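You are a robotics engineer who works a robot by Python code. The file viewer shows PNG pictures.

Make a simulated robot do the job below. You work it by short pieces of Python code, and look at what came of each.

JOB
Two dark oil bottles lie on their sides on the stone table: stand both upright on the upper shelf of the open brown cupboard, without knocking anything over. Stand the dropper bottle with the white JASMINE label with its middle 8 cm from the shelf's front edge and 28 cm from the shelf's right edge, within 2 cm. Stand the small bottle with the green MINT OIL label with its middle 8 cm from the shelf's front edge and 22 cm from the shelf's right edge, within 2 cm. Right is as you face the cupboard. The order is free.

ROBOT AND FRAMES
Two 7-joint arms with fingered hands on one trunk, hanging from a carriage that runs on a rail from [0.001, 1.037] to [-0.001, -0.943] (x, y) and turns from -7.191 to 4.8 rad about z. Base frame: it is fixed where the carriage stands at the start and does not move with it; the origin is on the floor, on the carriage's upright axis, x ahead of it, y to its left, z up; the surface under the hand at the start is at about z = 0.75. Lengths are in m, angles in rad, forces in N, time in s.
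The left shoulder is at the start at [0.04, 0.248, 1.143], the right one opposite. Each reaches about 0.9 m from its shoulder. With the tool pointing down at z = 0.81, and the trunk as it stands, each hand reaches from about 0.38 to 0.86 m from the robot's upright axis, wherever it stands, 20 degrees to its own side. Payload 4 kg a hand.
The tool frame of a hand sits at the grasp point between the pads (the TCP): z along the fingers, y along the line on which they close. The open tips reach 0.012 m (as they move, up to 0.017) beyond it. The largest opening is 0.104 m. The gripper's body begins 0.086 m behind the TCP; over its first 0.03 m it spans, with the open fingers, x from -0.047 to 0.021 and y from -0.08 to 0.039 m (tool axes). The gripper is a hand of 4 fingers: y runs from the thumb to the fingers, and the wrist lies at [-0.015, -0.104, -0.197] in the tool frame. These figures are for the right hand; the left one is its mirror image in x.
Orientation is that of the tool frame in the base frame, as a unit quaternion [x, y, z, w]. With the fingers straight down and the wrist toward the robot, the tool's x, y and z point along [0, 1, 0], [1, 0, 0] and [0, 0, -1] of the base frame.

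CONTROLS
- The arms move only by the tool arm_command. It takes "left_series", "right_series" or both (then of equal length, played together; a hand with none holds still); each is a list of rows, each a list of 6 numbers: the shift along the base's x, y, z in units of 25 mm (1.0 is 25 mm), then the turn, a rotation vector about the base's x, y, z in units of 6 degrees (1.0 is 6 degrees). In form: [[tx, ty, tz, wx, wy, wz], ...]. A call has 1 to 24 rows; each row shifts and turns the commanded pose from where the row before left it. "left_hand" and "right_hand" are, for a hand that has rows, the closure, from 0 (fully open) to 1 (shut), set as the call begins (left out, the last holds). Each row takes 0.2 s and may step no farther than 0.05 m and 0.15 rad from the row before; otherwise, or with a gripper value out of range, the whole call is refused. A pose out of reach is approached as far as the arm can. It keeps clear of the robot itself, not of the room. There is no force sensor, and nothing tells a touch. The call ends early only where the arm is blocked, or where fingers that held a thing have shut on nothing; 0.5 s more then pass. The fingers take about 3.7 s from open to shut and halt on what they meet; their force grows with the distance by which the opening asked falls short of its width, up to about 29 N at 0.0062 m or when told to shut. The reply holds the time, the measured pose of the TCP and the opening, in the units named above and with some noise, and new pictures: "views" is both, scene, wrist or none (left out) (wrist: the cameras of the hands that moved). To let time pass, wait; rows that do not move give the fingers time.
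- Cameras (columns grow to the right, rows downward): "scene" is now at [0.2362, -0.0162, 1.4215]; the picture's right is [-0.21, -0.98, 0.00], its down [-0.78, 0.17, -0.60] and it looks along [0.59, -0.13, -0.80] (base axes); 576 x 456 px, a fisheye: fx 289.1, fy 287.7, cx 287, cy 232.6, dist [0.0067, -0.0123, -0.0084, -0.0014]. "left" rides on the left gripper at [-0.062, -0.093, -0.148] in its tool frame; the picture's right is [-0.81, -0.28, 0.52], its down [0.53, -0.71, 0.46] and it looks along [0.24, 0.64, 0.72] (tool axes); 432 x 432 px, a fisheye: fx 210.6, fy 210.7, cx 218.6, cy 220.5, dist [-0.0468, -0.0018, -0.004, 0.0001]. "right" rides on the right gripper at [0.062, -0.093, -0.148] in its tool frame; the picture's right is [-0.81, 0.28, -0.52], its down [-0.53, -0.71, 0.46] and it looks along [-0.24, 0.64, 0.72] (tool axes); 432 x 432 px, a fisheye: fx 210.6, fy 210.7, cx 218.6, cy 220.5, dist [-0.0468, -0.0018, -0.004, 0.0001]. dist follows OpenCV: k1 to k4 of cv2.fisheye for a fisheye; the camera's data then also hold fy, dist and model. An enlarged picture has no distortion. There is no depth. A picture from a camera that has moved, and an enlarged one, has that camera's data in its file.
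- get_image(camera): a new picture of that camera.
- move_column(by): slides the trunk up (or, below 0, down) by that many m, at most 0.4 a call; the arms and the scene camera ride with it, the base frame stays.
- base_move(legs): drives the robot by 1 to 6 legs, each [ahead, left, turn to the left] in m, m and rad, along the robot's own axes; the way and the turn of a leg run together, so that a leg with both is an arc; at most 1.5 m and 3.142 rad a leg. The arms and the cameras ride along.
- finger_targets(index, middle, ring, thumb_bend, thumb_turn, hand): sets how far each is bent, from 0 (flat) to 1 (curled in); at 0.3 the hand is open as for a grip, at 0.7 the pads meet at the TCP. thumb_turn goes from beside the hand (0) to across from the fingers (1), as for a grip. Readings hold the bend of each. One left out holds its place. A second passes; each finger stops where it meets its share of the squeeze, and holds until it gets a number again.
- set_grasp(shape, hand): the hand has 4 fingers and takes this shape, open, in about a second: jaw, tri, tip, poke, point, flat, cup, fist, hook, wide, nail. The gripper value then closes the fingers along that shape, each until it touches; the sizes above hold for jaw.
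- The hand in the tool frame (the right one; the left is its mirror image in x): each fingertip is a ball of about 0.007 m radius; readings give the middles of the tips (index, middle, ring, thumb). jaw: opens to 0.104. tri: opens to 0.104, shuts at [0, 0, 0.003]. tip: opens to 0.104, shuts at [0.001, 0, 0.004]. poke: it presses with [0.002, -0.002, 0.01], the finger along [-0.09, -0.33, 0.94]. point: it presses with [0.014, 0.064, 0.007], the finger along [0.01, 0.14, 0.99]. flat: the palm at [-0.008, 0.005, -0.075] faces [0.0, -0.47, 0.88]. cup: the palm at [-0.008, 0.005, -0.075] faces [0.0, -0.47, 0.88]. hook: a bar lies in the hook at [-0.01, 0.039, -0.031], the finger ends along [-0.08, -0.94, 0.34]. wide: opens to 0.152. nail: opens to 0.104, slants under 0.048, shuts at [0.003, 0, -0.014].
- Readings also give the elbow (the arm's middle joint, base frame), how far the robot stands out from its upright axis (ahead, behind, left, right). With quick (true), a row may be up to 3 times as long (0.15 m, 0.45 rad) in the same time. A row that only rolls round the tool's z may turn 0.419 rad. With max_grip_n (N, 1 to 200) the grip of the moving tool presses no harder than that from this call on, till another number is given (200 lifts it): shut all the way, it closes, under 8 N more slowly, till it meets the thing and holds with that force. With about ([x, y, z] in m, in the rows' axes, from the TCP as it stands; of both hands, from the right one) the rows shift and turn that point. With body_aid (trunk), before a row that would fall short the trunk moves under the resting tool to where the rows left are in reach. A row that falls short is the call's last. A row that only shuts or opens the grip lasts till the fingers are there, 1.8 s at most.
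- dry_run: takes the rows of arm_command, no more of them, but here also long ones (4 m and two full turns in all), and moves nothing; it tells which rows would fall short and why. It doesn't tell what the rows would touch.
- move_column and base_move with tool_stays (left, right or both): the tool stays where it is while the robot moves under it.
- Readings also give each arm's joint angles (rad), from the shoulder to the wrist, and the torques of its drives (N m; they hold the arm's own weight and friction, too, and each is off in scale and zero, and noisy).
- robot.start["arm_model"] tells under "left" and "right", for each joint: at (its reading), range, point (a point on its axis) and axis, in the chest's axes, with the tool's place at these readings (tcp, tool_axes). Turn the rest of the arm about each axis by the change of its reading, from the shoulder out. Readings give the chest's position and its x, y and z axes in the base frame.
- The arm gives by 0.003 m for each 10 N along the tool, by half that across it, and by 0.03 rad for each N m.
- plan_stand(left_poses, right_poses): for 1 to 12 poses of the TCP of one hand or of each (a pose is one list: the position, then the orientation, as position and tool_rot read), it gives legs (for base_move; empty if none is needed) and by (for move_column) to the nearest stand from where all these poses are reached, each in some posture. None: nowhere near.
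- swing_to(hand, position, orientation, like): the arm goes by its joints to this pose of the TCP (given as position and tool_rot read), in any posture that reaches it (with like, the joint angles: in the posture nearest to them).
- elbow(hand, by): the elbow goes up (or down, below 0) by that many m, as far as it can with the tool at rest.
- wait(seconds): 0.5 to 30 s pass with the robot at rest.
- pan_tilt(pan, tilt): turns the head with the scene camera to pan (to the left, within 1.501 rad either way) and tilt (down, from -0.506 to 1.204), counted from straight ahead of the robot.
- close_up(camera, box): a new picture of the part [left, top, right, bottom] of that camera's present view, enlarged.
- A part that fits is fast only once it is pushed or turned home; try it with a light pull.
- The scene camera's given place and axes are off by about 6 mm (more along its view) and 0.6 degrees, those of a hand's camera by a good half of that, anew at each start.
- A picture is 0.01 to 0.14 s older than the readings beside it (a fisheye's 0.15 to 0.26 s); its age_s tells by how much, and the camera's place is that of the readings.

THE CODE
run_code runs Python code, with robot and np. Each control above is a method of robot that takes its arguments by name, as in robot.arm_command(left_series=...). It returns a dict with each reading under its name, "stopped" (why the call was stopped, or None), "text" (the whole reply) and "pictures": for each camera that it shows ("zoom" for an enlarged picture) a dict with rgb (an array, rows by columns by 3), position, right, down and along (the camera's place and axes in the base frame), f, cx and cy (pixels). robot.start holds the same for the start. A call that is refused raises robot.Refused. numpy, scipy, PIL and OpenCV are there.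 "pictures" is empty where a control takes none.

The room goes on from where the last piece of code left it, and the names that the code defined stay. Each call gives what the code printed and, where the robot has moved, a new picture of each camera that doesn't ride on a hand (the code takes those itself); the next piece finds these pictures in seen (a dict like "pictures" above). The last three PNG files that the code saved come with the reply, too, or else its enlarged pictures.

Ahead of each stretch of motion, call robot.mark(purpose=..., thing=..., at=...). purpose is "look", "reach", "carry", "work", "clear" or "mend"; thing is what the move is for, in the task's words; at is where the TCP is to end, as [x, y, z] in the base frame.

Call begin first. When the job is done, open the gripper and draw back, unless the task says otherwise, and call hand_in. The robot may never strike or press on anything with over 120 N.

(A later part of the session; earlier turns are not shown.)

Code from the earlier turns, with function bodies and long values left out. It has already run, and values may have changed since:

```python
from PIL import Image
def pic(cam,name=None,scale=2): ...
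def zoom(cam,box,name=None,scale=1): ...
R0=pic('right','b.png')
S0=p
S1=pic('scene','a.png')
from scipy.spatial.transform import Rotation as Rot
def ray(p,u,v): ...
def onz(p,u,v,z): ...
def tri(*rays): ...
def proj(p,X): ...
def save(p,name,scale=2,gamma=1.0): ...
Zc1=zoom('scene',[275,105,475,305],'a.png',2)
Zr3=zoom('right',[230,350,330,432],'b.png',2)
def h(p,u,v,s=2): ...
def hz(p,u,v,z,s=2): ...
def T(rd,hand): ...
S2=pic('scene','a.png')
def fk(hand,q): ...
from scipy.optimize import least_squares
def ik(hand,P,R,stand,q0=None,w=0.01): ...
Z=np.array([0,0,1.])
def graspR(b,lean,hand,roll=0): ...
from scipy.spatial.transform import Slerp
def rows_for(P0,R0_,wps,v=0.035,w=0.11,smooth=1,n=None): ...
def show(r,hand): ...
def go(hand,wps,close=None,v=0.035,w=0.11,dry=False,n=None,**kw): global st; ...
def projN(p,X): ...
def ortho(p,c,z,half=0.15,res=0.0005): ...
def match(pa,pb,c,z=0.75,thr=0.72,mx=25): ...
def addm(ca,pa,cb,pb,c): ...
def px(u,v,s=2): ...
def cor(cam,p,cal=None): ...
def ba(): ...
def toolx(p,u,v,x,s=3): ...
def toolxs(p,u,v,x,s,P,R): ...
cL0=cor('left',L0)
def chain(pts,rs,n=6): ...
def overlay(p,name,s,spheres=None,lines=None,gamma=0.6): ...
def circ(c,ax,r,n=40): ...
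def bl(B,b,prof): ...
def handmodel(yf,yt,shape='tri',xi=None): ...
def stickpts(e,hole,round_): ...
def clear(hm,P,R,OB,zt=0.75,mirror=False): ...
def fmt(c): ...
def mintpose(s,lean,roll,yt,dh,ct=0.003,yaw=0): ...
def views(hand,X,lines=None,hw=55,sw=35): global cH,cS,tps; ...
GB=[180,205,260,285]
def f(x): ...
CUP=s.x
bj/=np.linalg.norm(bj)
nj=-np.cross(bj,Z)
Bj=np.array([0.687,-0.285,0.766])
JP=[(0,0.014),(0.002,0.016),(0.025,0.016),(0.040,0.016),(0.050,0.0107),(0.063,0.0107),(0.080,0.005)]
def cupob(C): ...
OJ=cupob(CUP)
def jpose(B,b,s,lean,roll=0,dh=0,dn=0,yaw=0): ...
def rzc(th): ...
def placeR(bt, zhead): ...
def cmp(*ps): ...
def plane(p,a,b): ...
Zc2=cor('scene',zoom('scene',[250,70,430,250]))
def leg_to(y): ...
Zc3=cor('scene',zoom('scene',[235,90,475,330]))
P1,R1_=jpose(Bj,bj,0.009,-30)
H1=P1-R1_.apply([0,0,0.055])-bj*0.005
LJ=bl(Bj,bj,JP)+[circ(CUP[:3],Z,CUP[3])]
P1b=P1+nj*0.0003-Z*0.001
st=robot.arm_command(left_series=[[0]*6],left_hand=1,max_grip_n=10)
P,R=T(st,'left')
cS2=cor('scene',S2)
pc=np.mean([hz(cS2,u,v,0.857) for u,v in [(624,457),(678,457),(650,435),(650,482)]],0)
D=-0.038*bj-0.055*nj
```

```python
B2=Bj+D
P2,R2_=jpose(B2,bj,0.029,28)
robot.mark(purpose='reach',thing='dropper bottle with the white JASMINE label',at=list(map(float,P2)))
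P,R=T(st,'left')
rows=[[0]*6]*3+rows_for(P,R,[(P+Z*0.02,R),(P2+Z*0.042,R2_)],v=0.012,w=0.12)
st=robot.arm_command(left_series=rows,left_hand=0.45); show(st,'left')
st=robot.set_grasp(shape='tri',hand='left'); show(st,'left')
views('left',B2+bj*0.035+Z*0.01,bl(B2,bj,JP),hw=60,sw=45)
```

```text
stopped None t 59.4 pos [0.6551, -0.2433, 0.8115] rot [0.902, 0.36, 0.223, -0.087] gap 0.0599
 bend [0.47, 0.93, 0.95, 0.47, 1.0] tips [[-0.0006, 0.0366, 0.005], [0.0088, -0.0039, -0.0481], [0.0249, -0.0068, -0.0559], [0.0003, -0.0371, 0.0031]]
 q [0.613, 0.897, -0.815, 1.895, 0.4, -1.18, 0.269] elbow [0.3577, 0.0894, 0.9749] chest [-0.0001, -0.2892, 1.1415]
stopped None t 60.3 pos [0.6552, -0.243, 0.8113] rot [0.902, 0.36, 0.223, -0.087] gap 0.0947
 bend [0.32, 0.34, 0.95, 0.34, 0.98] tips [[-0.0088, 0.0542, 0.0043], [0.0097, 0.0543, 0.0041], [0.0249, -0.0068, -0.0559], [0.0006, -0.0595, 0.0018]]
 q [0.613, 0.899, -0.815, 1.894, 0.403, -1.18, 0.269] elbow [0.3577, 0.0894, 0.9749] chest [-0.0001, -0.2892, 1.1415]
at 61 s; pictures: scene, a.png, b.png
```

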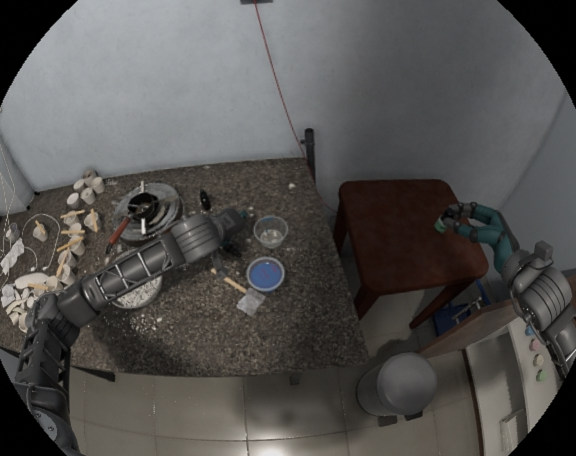

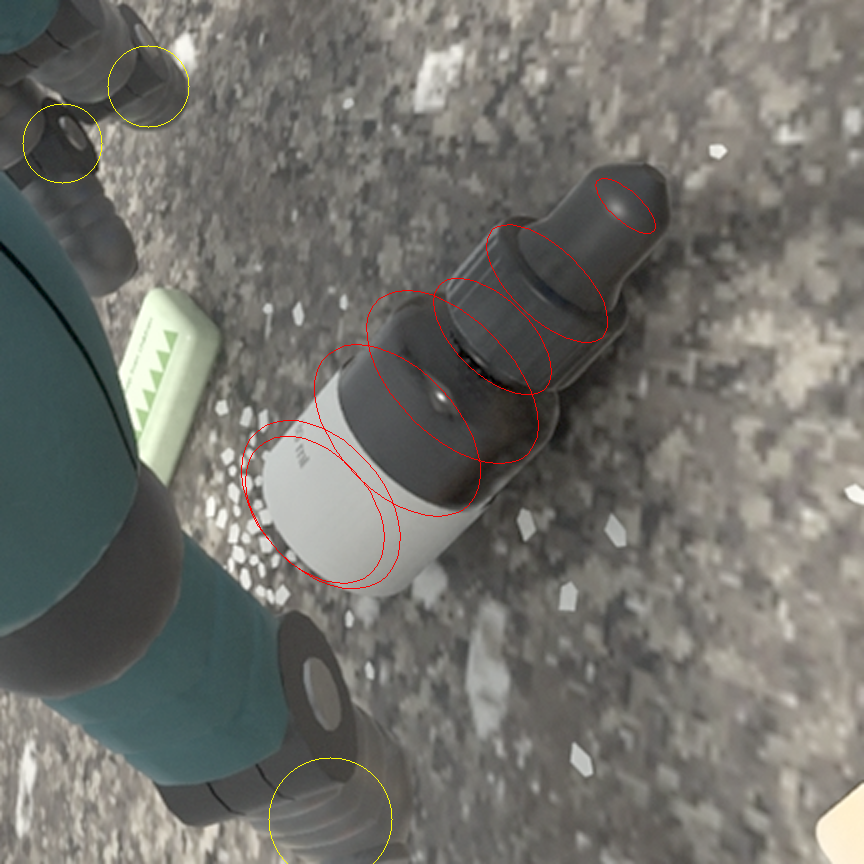

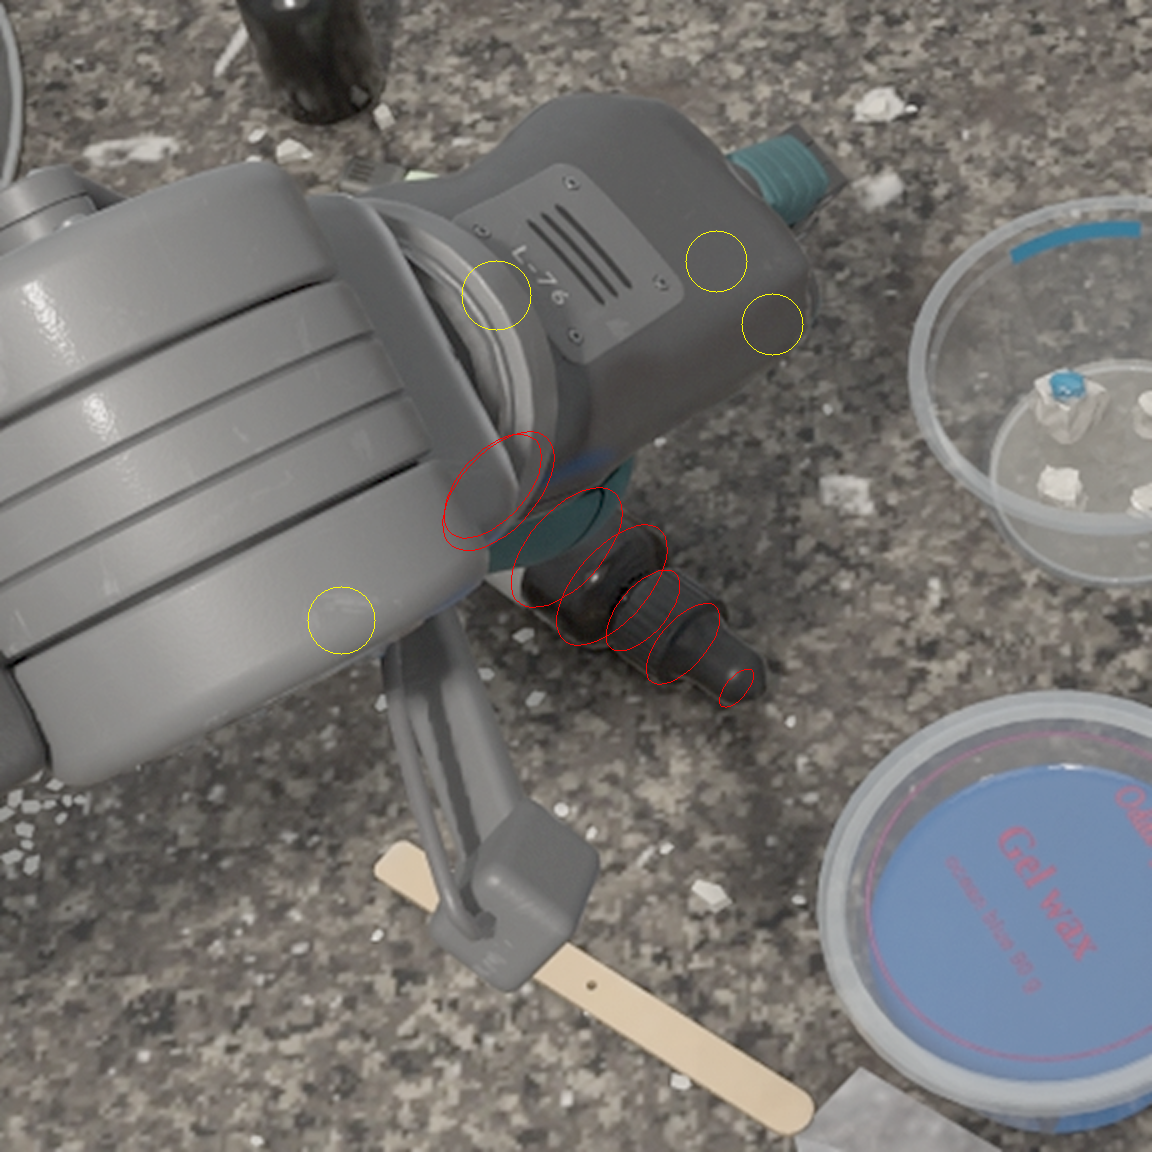

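```python
B3=B2-0.0012*nj+0.001*bj
P2,R2_=jpose(B3,bj,0.0285,28,dh=-0.0015)
c=clear(handmodel(0.05,-0.05,'tri'),P2,R2_,OJ,mirror=True); print(fmt(c))
go('left',[(P2,R2_)],close=0.56,n=8)
st=robot.arm_command(left_series=[[0]*6],left_hand=1,max_grip_n=13); show(st,'left')
GL=[432-275,175,432-155,295]
K0=zoom('left',GL)
views('left',B2+bj*0.035+Z*0.01,bl(B3,bj,JP),hw=60,sw=45)
```

```text
rim:9.0 wall:12.4 tub:57.4 lighter:42.5 black:131.7 pot:227.7 table:2.8
stopped None t 64.6 pos [0.654, -0.2367, 0.7689] rot [0.901, 0.359, 0.226, -0.091] gap 0.0459
 bend [0.52, 0.52, 0.95, 0.52, 1.0] tips [[-0.0091, 0.0296, 0.0041], [0.0081, 0.0304, 0.0038], [0.0249, -0.0068, -0.0559], [0.0001, -0.0315, 0.0028]]
 q [0.569, 0.892, -0.86, 1.841, 0.333, -1.098, 0.307] elbow [0.3499, 0.0905, 0.9663] chest [-0.0001, -0.2891, 1.1414]
 err [0.0006 0.0027 0.0013] [ 0.2097 -0.0789  0.1751]
stopped None t 66.3 pos [0.654, -0.2369, 0.7693] rot [0.901, 0.359, 0.226, -0.091] gap 0.0248
 bend [0.61, 0.62, 0.98, 0.6, 1.0] tips [[-0.008, 0.0189, 0.0042], [0.0084, 0.0177, 0.0042], [0.0242, -0.0068, -0.0598], [-0.0004, -0.0198, 0.003]]
 q [0.569, 0.892, -0.86, 1.841, 0.333, -1.098, 0.309] elbow [0.3499, 0.0905, 0.9663] chest [-0.0001, -0.2892, 1.1414]
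at 67 s; pictures: scene, a.png, b.png
```

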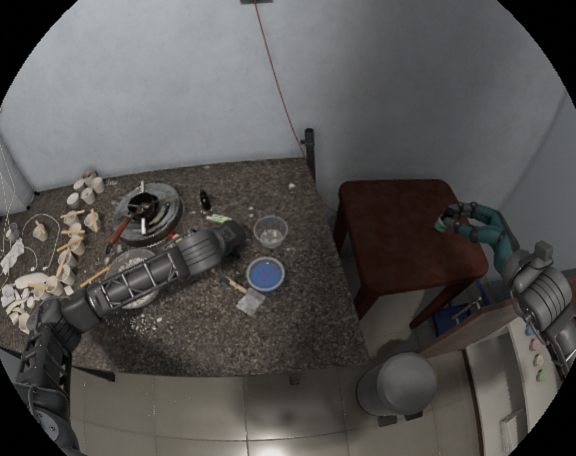

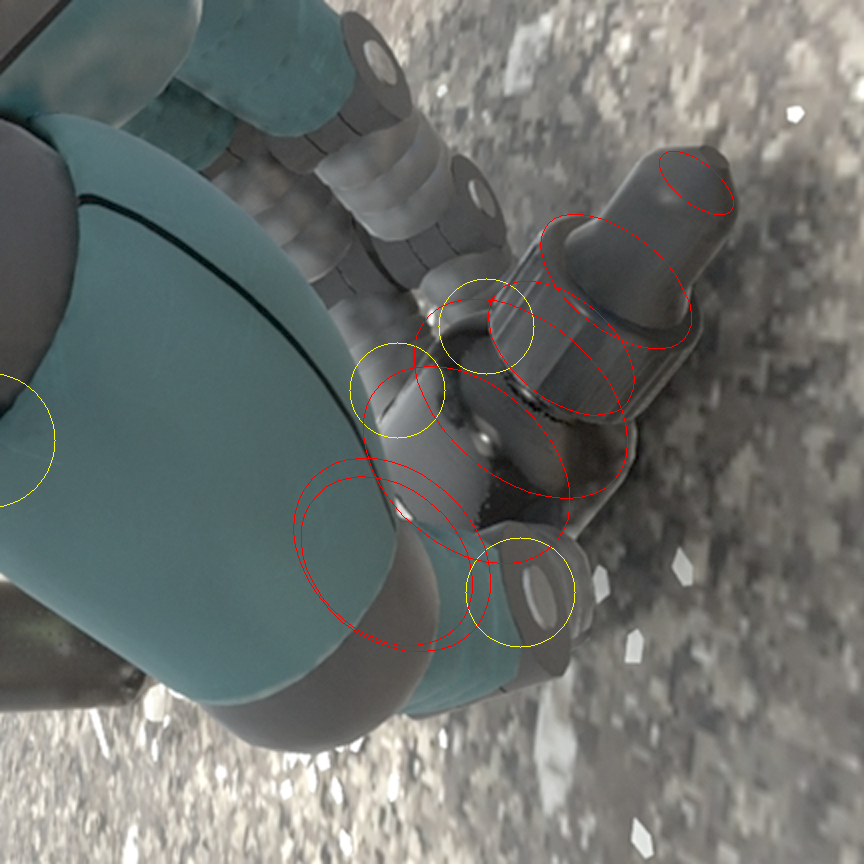

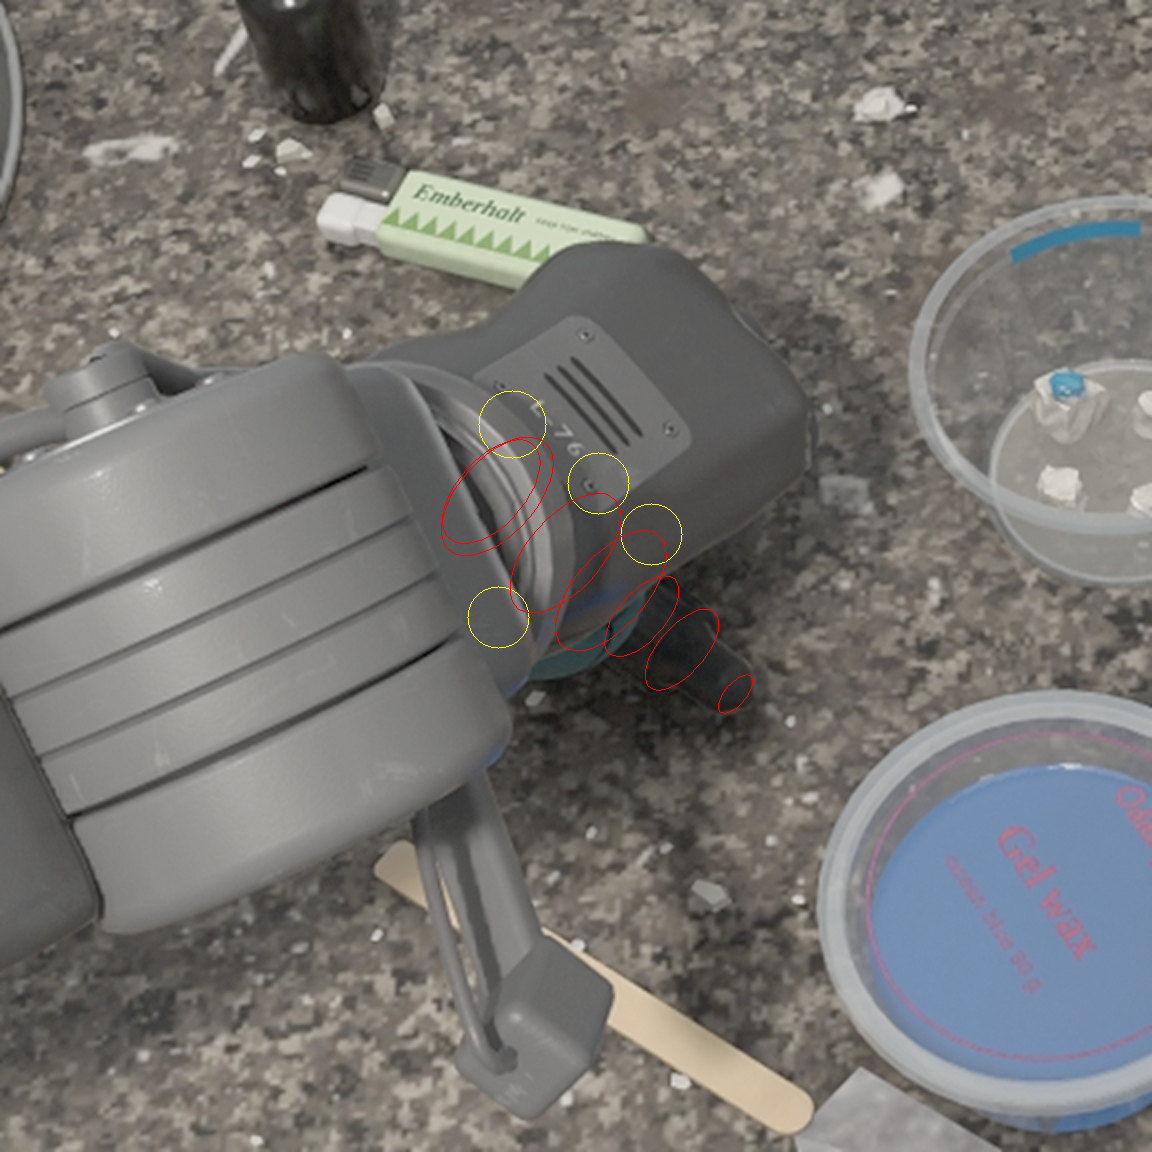

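```python
robot.mark(purpose='carry',thing='dropper bottle with the white JASMINE label',at=[-0.145,-1.43,0.45])
P,R=T(st,'left'); btj=R.inv().apply(bj); Btj=R.inv().apply(B3-P); print(btj,Btj)
go('left',[(P+Z*0.05,R)],v=0.014)
K1=zoom('left',GL); G4=zoom('right',GB); cmp(K0,K1,G4)
cZc1=cor('scene',Zc1); cZr3=cor('right',Zr3)
print('TL front',tri(h(cZc1,66,455),h(cZr3,585,745),h(Zc2,113,402),h(Zc3,60,505)))
print('TL back',tri(h(cZc1,120,305),h(cZr3,718,768),h(Zc2,155,266),h(Zc3,117,315)))
print('TR front',tri(h(cZc1,897,524),h(Zc2,921,432),h(Zc3,895,546)))
print('TR back',tri(h(cZc1,795,351),h(Zc2,836,286),h(Zc3,778,341)))
print('shelf FR',tri(h(cZc1,747,790),h(Zc2,798,730)))
print('shelf FL',tri(h(Zc3,106,737),h(Zc2,145,701)))
print('shelf BR',tri(h(cZc1,688,608),h(Zc2,748,573)))
print('cab corner',tri(h(cZc1,1085,407),h(Zc2,1083,292),h(Zc3,1101,440)),tri(h(cZc1,925,227),h(Zc2,955,144),h(Zc3,906,218)))
print('floor R',hz(Zc3,650,978,0),'floor L',hz(Zc3,121,941,0))
print('door L',tri(h(Zc2,51,619),h(cZr3,373,714)))
print('door R',hz(cor('scene',S1),997,492,0.765))
cS1=cor('scene',S1); Sx=cor('scene',pic('scene'))
print('bin',tri(h(cS1,595,627),h(Sx,408,381,1)))
```

```text
[-0.8813 -0.0031 -0.4726] [0.0231 0.0015 0.0162]
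stopped None t 68.0 pos [0.6525, -0.2372, 0.8164] rot [0.901, 0.359, 0.226, -0.091] gap 0.025
 bend [0.61, 0.62, 1.0, 0.6, 1.0] tips [[-0.008, 0.0189, 0.0042], [0.0084, 0.0177, 0.0042], [0.0253, -0.0044, -0.065], [0.0003, -0.0197, 0.0012]]
 q [0.62, 0.92, -0.82, 1.916, 0.412, -1.19, 0.272] elbow [0.3572, 0.099, 0.9803] chest [-0.0001, -0.2891, 1.1414]
 err [-0.0015 -0.0003 -0.0029] [0. 0. 0.]
TL front (array([ 0.3739, -1.2859,  0.808 ]), array([0.0048, 0.0037, 0.0023, 0.0005]))
TL back (array([ 0.3729, -1.6715,  0.8127]), array([0.0054, 0.0045, 0.0047, 0.0011]))
TR front (array([-0.4194, -1.2929,  0.8025]), array([0.0038, 0.0018, 0.0021]))
TR back (array([-0.4193, -1.686 ,  0.8059]), array([0.0058, 0.0035, 0.0025]))
shelf FR (array([-0.3912, -1.2805,  0.4697]), array([0.0029, 0.0029]))
shelf FL (array([ 0.36  , -1.3151,  0.4449]), array([0.0003, 0.0003]))
shelf BR (array([-0.3971, -1.6482,  0.4673]), array([0.0032, 0.0032]))
cab corner (array([-0.4986, -1.2459,  0.9497]), array([0.0019, 0.0011, 0.0008])) (array([-0.5033, -1.6874,  0.9522]), array([0.0055, 0.0029, 0.0027]))
floor R [-0.4192 -1.3013  0.    ] floor L [ 0.3684 -1.3023  0.    ]
door L (array([ 0.3745, -0.8748,  0.8053]), array([0.004, 0.004]))
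door R [-0.5735 -0.94    0.765 ]
bin (array([ 0.2567, -0.8314,  0.3215]), array([0.0059, 0.0059]))
at 68 s; pictures: scene, c.png
```

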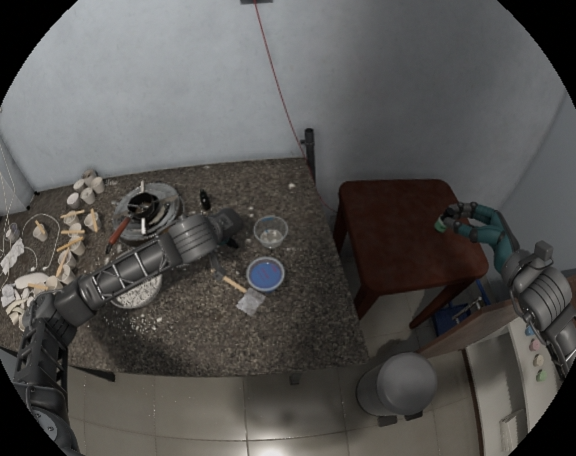

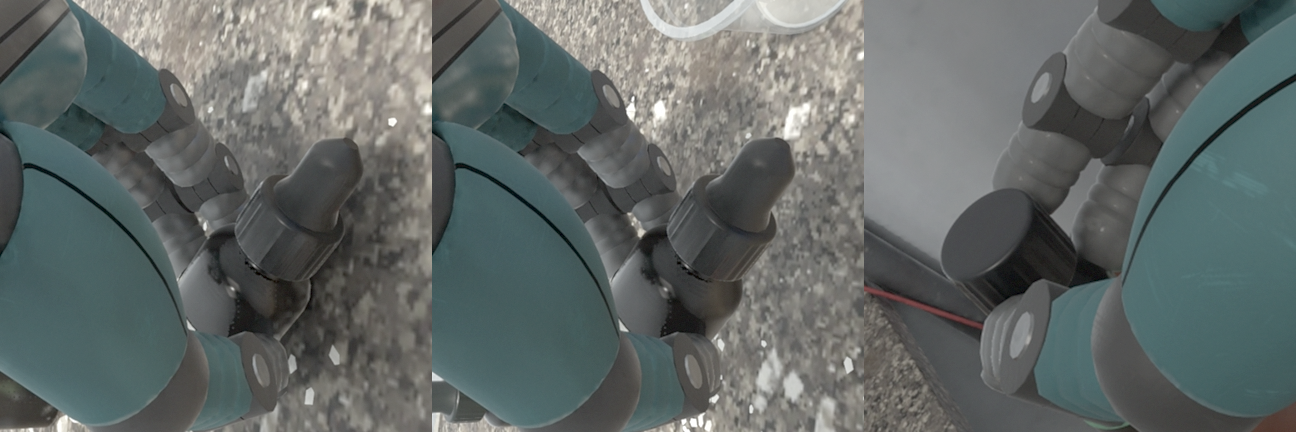

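```python
x_,y_,th=st['robot x, y, heading']; C=np.array([0,y_,0])
P,R=T(st,'left')
Pl=C+rzc(th).apply([0.56,0.15,0.96]); Rl=placeR(btj,th-1.15)
print(ik('left',Pl,Rl,(y_,th,1.142),st['left_joint angles']))
Rmid=Slerp([0,1],Rot.concatenate([R,Rl]))(0.25)
wp=[(P+[-0.02,0,0.1],Rmid),(Pl,Rl)]
go('left',wp,dry=True,v=0.025,w=0.1)
```

```text
(array([ 0.1357,  0.3823, -0.0984,  2.1868,  0.5736, -1.0488,  1.2003]), np.float64(3.2288197136822526e-06), np.float64(3.102068195323515e-05), array([[ 0.105 , -0.1419,  1.142 ],
       [ 0.1327, -0.0756,  1.142 ],
       [ 0.158 , -0.0469,  1.0526],
       [ 0.244 ,  0.006 ,  0.8468],
       [ 0.33  , -0.0569,  0.8942],
       [ 0.4656, -0.1888,  1.0403],
       [ 0.4997, -0.2266,  1.0195]]))
19 every row is in reach
left fingertips at the last pose, as now bent (base frame): [[0.595, -0.374, 0.966], [0.594, -0.366, 0.952], [0.569, -0.298, 0.97], [0.556, -0.369, 0.96]]
at 68 s; pictures: scene
```

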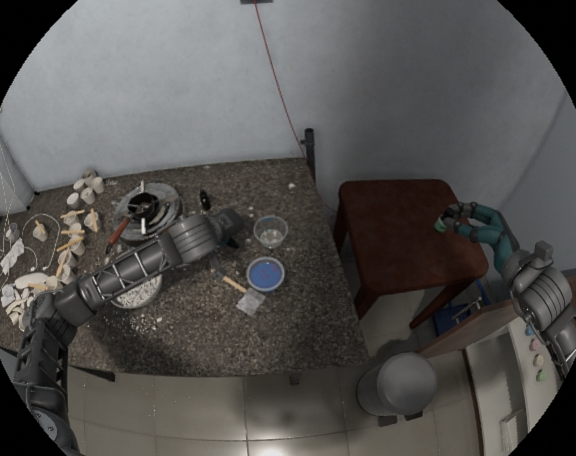

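```python
go('left',wp,v=0.025,w=0.1)
K2=zoom('left',GL); cmp(K0,K1,K2)
P,R=T(st,'left')
LJh=bl(P+R.apply(Btj),R.apply(btj),JP)
u,v=proj(pic('scene'),P); A3=cor('scene',zoom('scene',[u-35,v-35,u+35,v+35])); overlay(A3,'a.png',2,None,LJh)
u,v=proj(pic('right'),P); print(u,v)
if 25<u<407 and 25<v<407:
    A4=cor('right',zoom('right',[u-25,v-25,u+25,v+25])); overlay(A4,'b.png',2,None,LJh)
```

```text
stopped None t 72.0 pos [0.5765, -0.3663, 0.9601] rot [0.601, 0.613, -0.358, 0.367] gap 0.0251
 bend [0.61, 0.62, 1.0, 0.6, 1.0] tips [[-0.008, 0.0189, 0.0042], [0.0084, 0.0177, 0.0042], [0.0253, -0.0044, -0.065], [0.0003, -0.0197, 0.0012]]
 q [0.194, 0.674, -0.251, 2.183, 0.592, -0.894, 1.466] elbow [0.2814, 0.0743, 0.8946] chest [-0.0006, -0.2895, 1.1427]
 err [0.002  0.0006 0.0001] [ 0.1135 -0.3002 -0.3059]
118.32847885380302 358.4278695147599
at 72 s; pictures: scene, c.png, a.png, b.png
```

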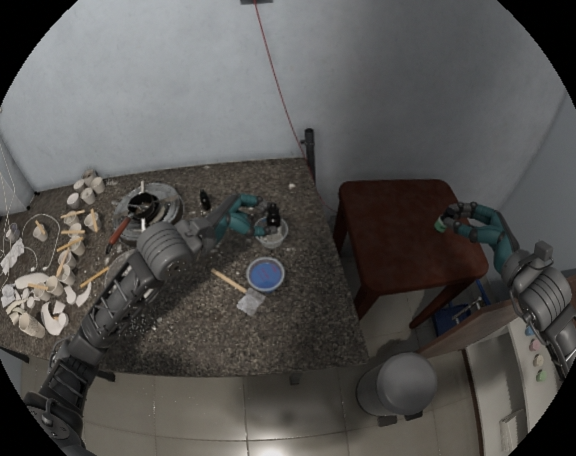

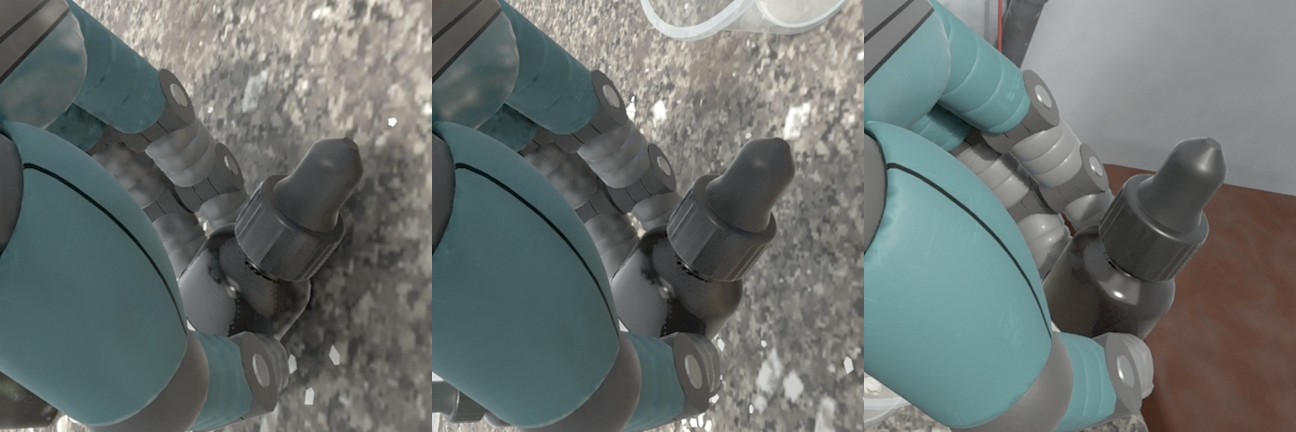

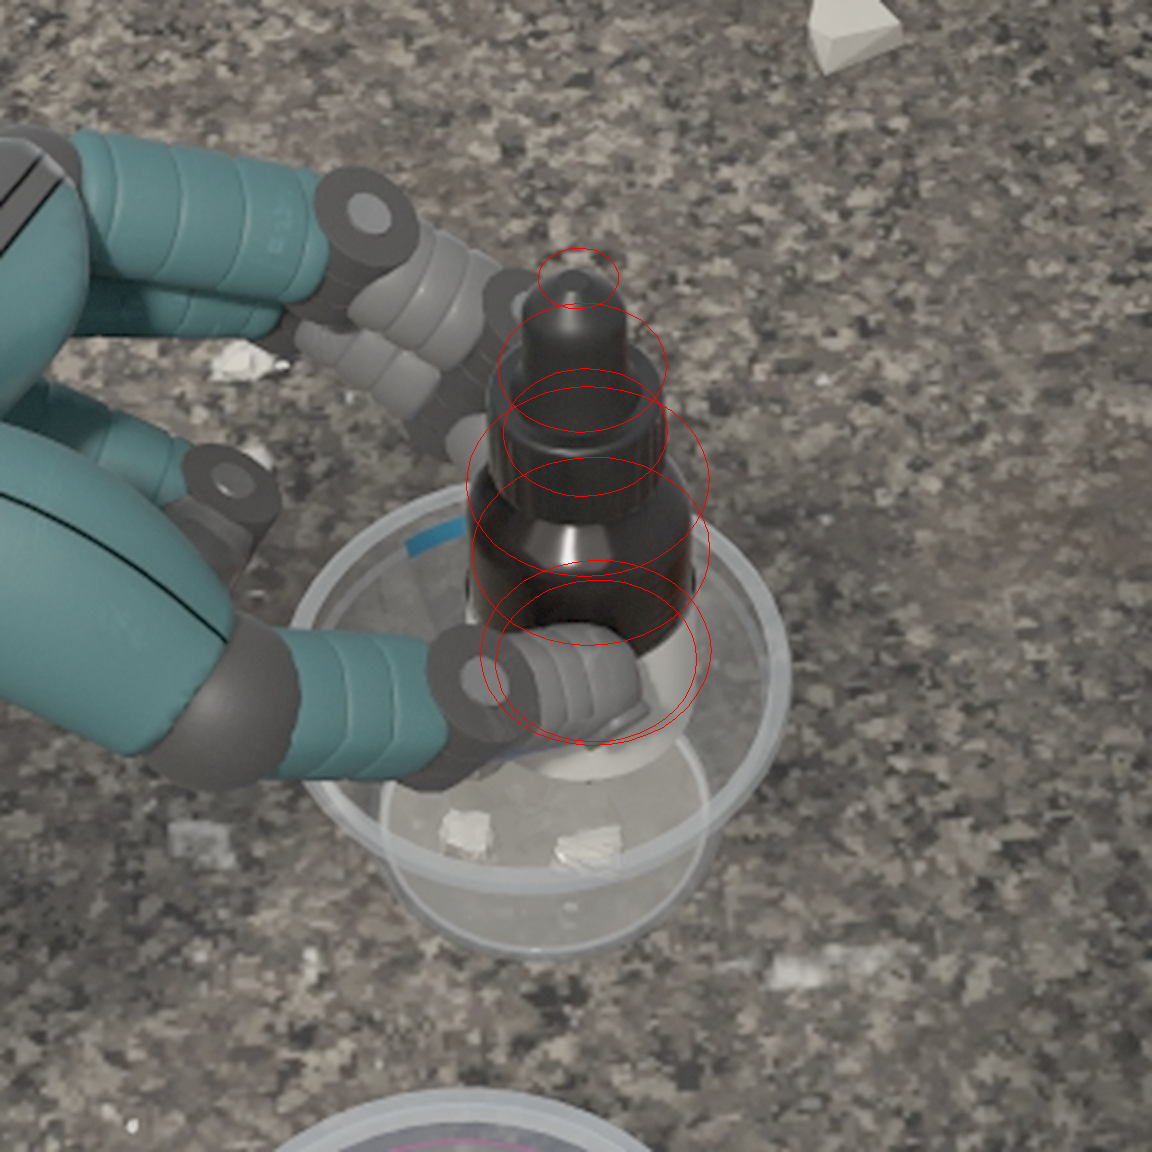

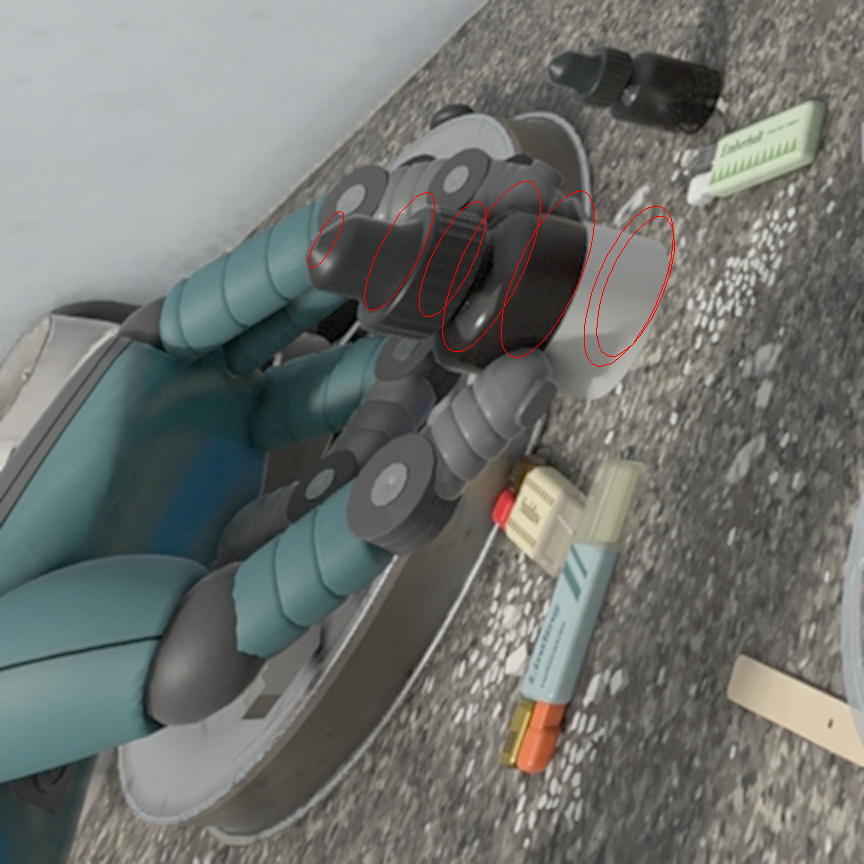

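```python
bw=np.array([hz(cS2,u,v,0.82) for u,v in [(560,615),(706,625),(633,556),(633,684)]]); bc=bw.mean(0); print(bw)
E=np.array(st['left_elbow']); Wr=P+R.apply([0.015,-0.104,-0.197]); rimb=circ(bc,Z,0.095)
m=min(np.linalg.norm((C+rzc(a).apply(E*(1-t)+Wr*t-C))-rimb,axis=1).min() for a in np.linspace(0,-1.5,40) for t in np.linspace(0,1,10)); print('axis to bowl',m)
if m>0.1:
    st=robot.base_move(legs=[[0,0,-1.5]]); show(st,'left'); show(st,'right'); print(st['robot x, y, heading'])
    S6=cor('scene',pic('scene','a.png'))
    u,v=proj(S6,[0,-1.35,0.45]); Zc4=cor('scene',zoom('scene',[u-115,v-115,u+115,v+115])); save(Zc4,'b.png',2,0.7)
    cmp(zoom('left',GL),zoom('right',GB))
```

```text
[[ 0.5287  0.0893  0.82  ]
 [ 0.5466 -0.0787  0.82  ]
 [ 0.6258  0.0188  0.82  ]
 [ 0.4606 -0.0059  0.82  ]]
axis to bowl 0.09643212658299394
at 72 s; pictures: none, as the robot has not moved
```

```python
cS0=cor('scene',S0); cR0=cor('right',R0)
rimo=[(cS2,[(560,615),(706,625),(633,556),(633,684)]),(cL0,[(680,510),(780,394),(775,629),(700,440),(705,590)]),(cR0,[(146,480),(75,399),(65,580)])]
s=least_squares(lambda x:[np.linalg.norm(hz(p_,u,v,x[2])[:2]-x[:2])-x[3] for p_,l in rimo for u,v in l],[0.54,0,0.81,0.09]); print(s.x,np.round(s.fun*1000,1))
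rimb=circ(s.x[:3],Z,s.x[3])
print(min(np.linalg.norm((C+rzc(a).apply(E*(1-t)+Wr*t-C))-rimb,axis=1).min() for a in np.linspace(0,-1.5,40) for t in np.linspace(0,1,10)))
dep=(np.array([-0.0549,-0.209,1.0944])-Zc2['position'])@Zc2['along']; print('elbow radius',(1108-800)/4/Zc2['f']*(dep-0.03))
```

```text
[0.5496 0.0056 0.8095 0.0859] [ 0.6  0.1 -1.9  0.  -0.2  1.3  0.5  0.2 -0.1  0.3  0.3 -1.1]
0.11545871162980183
elbow radius 0.050164913277770715
at 72 s; pictures: none, as the robot has not moved
```

```python
st=robot.base_move(legs=[[0,0,-1.5]]); show(st,'left'); show(st,'right'); print(st['robot x, y, heading'])
S6=cor('scene',pic('scene'))
u,v=proj(S6,[0,-1.35,0.45]); Zc4=cor('scene',zoom('scene',[u-115,v-115,u+115,v+115])); save(Zc4,'b.png',2,0.7)
cmp(zoom('left',GL),zoom('right',GB))
Lp=pic('left');Rp=pic('right'); Image.fromarray(np.hstack([Lp['rgb'],Rp['rgb']])).resize((1728,864)).save('a.png')
```

```text
stopped None t 75.9 pos [-0.0223, -0.8711, 0.9598] rot [0.857, 0.054, -0.511, 0.034] gap 0.0245
 bend [0.62, 0.63, 1.0, 0.6, 1.0] tips [[-0.0081, 0.0175, 0.0035], [0.0091, 0.0172, 0.003], [0.0256, -0.003, -0.0644], [-0.001, -0.021, 0.0031]]
 q [0.195, 0.667, -0.255, 2.185, 0.576, -0.902, 1.475] elbow [0.3862, -0.5345, 0.8934] chest [-0.0005, -0.289, 1.1427]
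stopped None t 75.9 pos [-0.3397, -0.807, 1.0601] rot [0.77, -0.298, 0.54, 0.164] gap 0.0118
 bend [0.64, 0.66, 1.0, 0.66, 1.0] tips [[0.0091, 0.0142, 0.0042], [-0.0086, 0.0127, 0.0039], [-0.0245, -0.0037, -0.0658], [-0.0009, -0.0141, 0.0023]]
 q [1.114, 1.218, -1.108, 2.082, -2.286, 0.532, -1.114] elbow [-0.57, -0.2917, 1.0958] chest [-0.0005, -0.289, 1.1427]
[0.0001, -0.2917, -1.872]
at 76 s; pictures: scene, b.png, c.png, a.png
```

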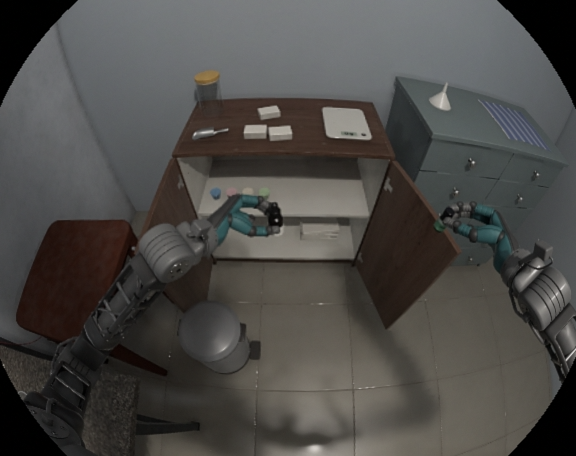

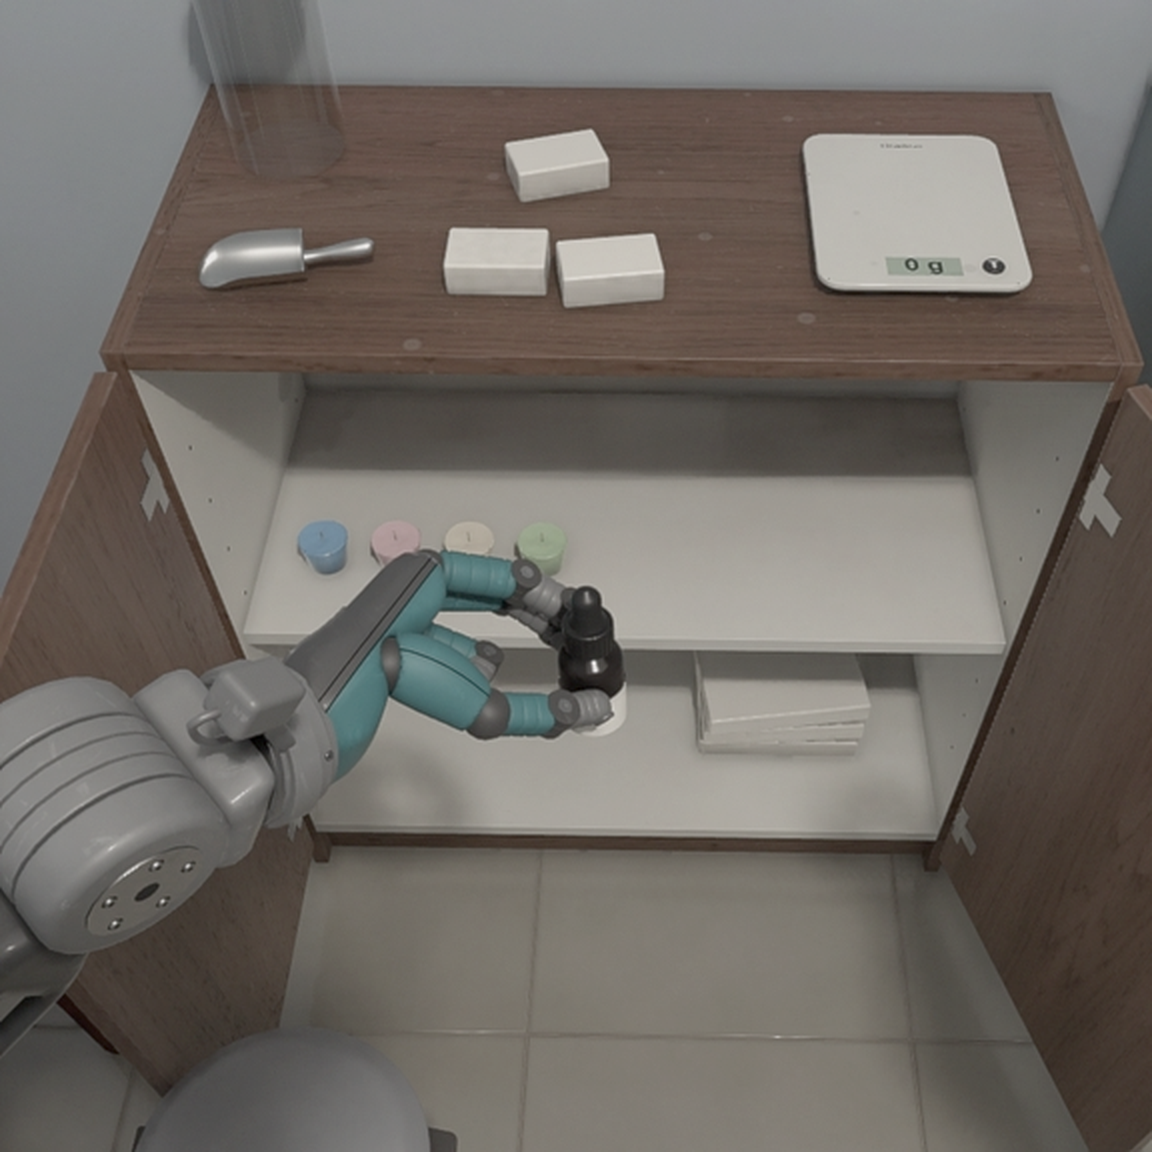

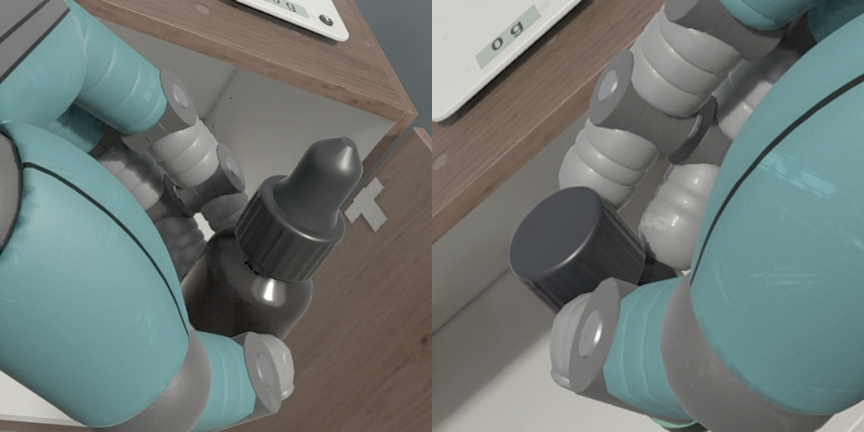

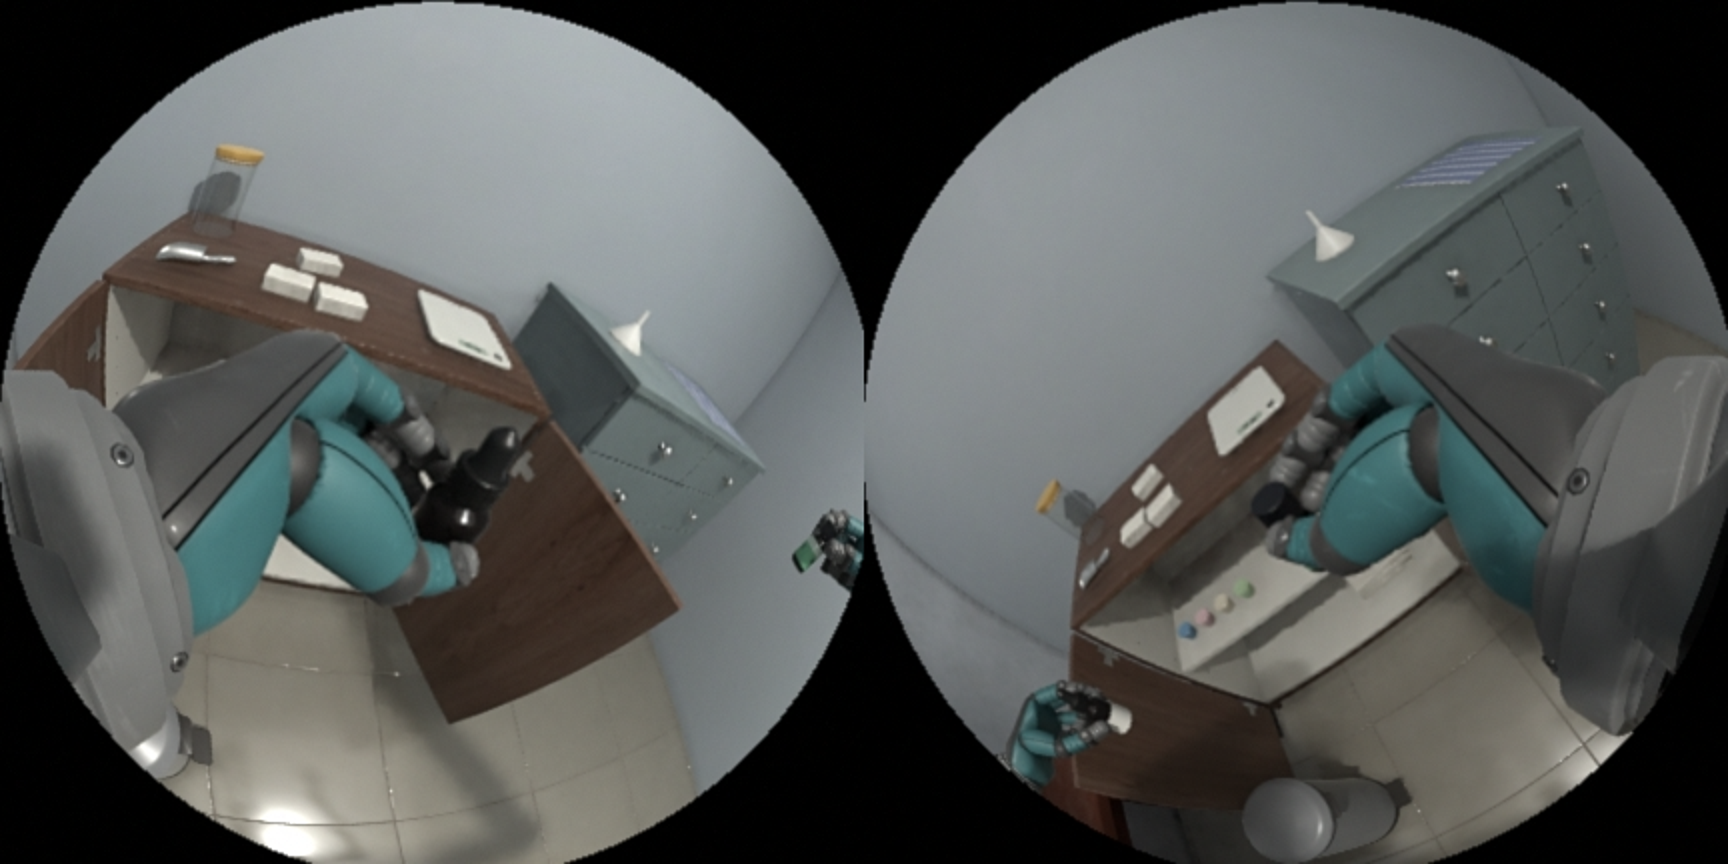

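```python
Zr7=cor('right',zoom('right',[90,255,220,385])); save(Zr7,'a.png',3,0.7)
Zl7=cor('left',zoom('left',[200,130,300,230])); save(Zl7,'b.png',2,0.7)
Zr8=cor('right',zoom('right',[120,160,250,290])); save(Zr8,'c.png',2,0.7)
Lp7=cor('left',Lp);Rp7=cor('right',Rp)
```

```text
at 76 s; pictures: a.png, b.png, c.png
```

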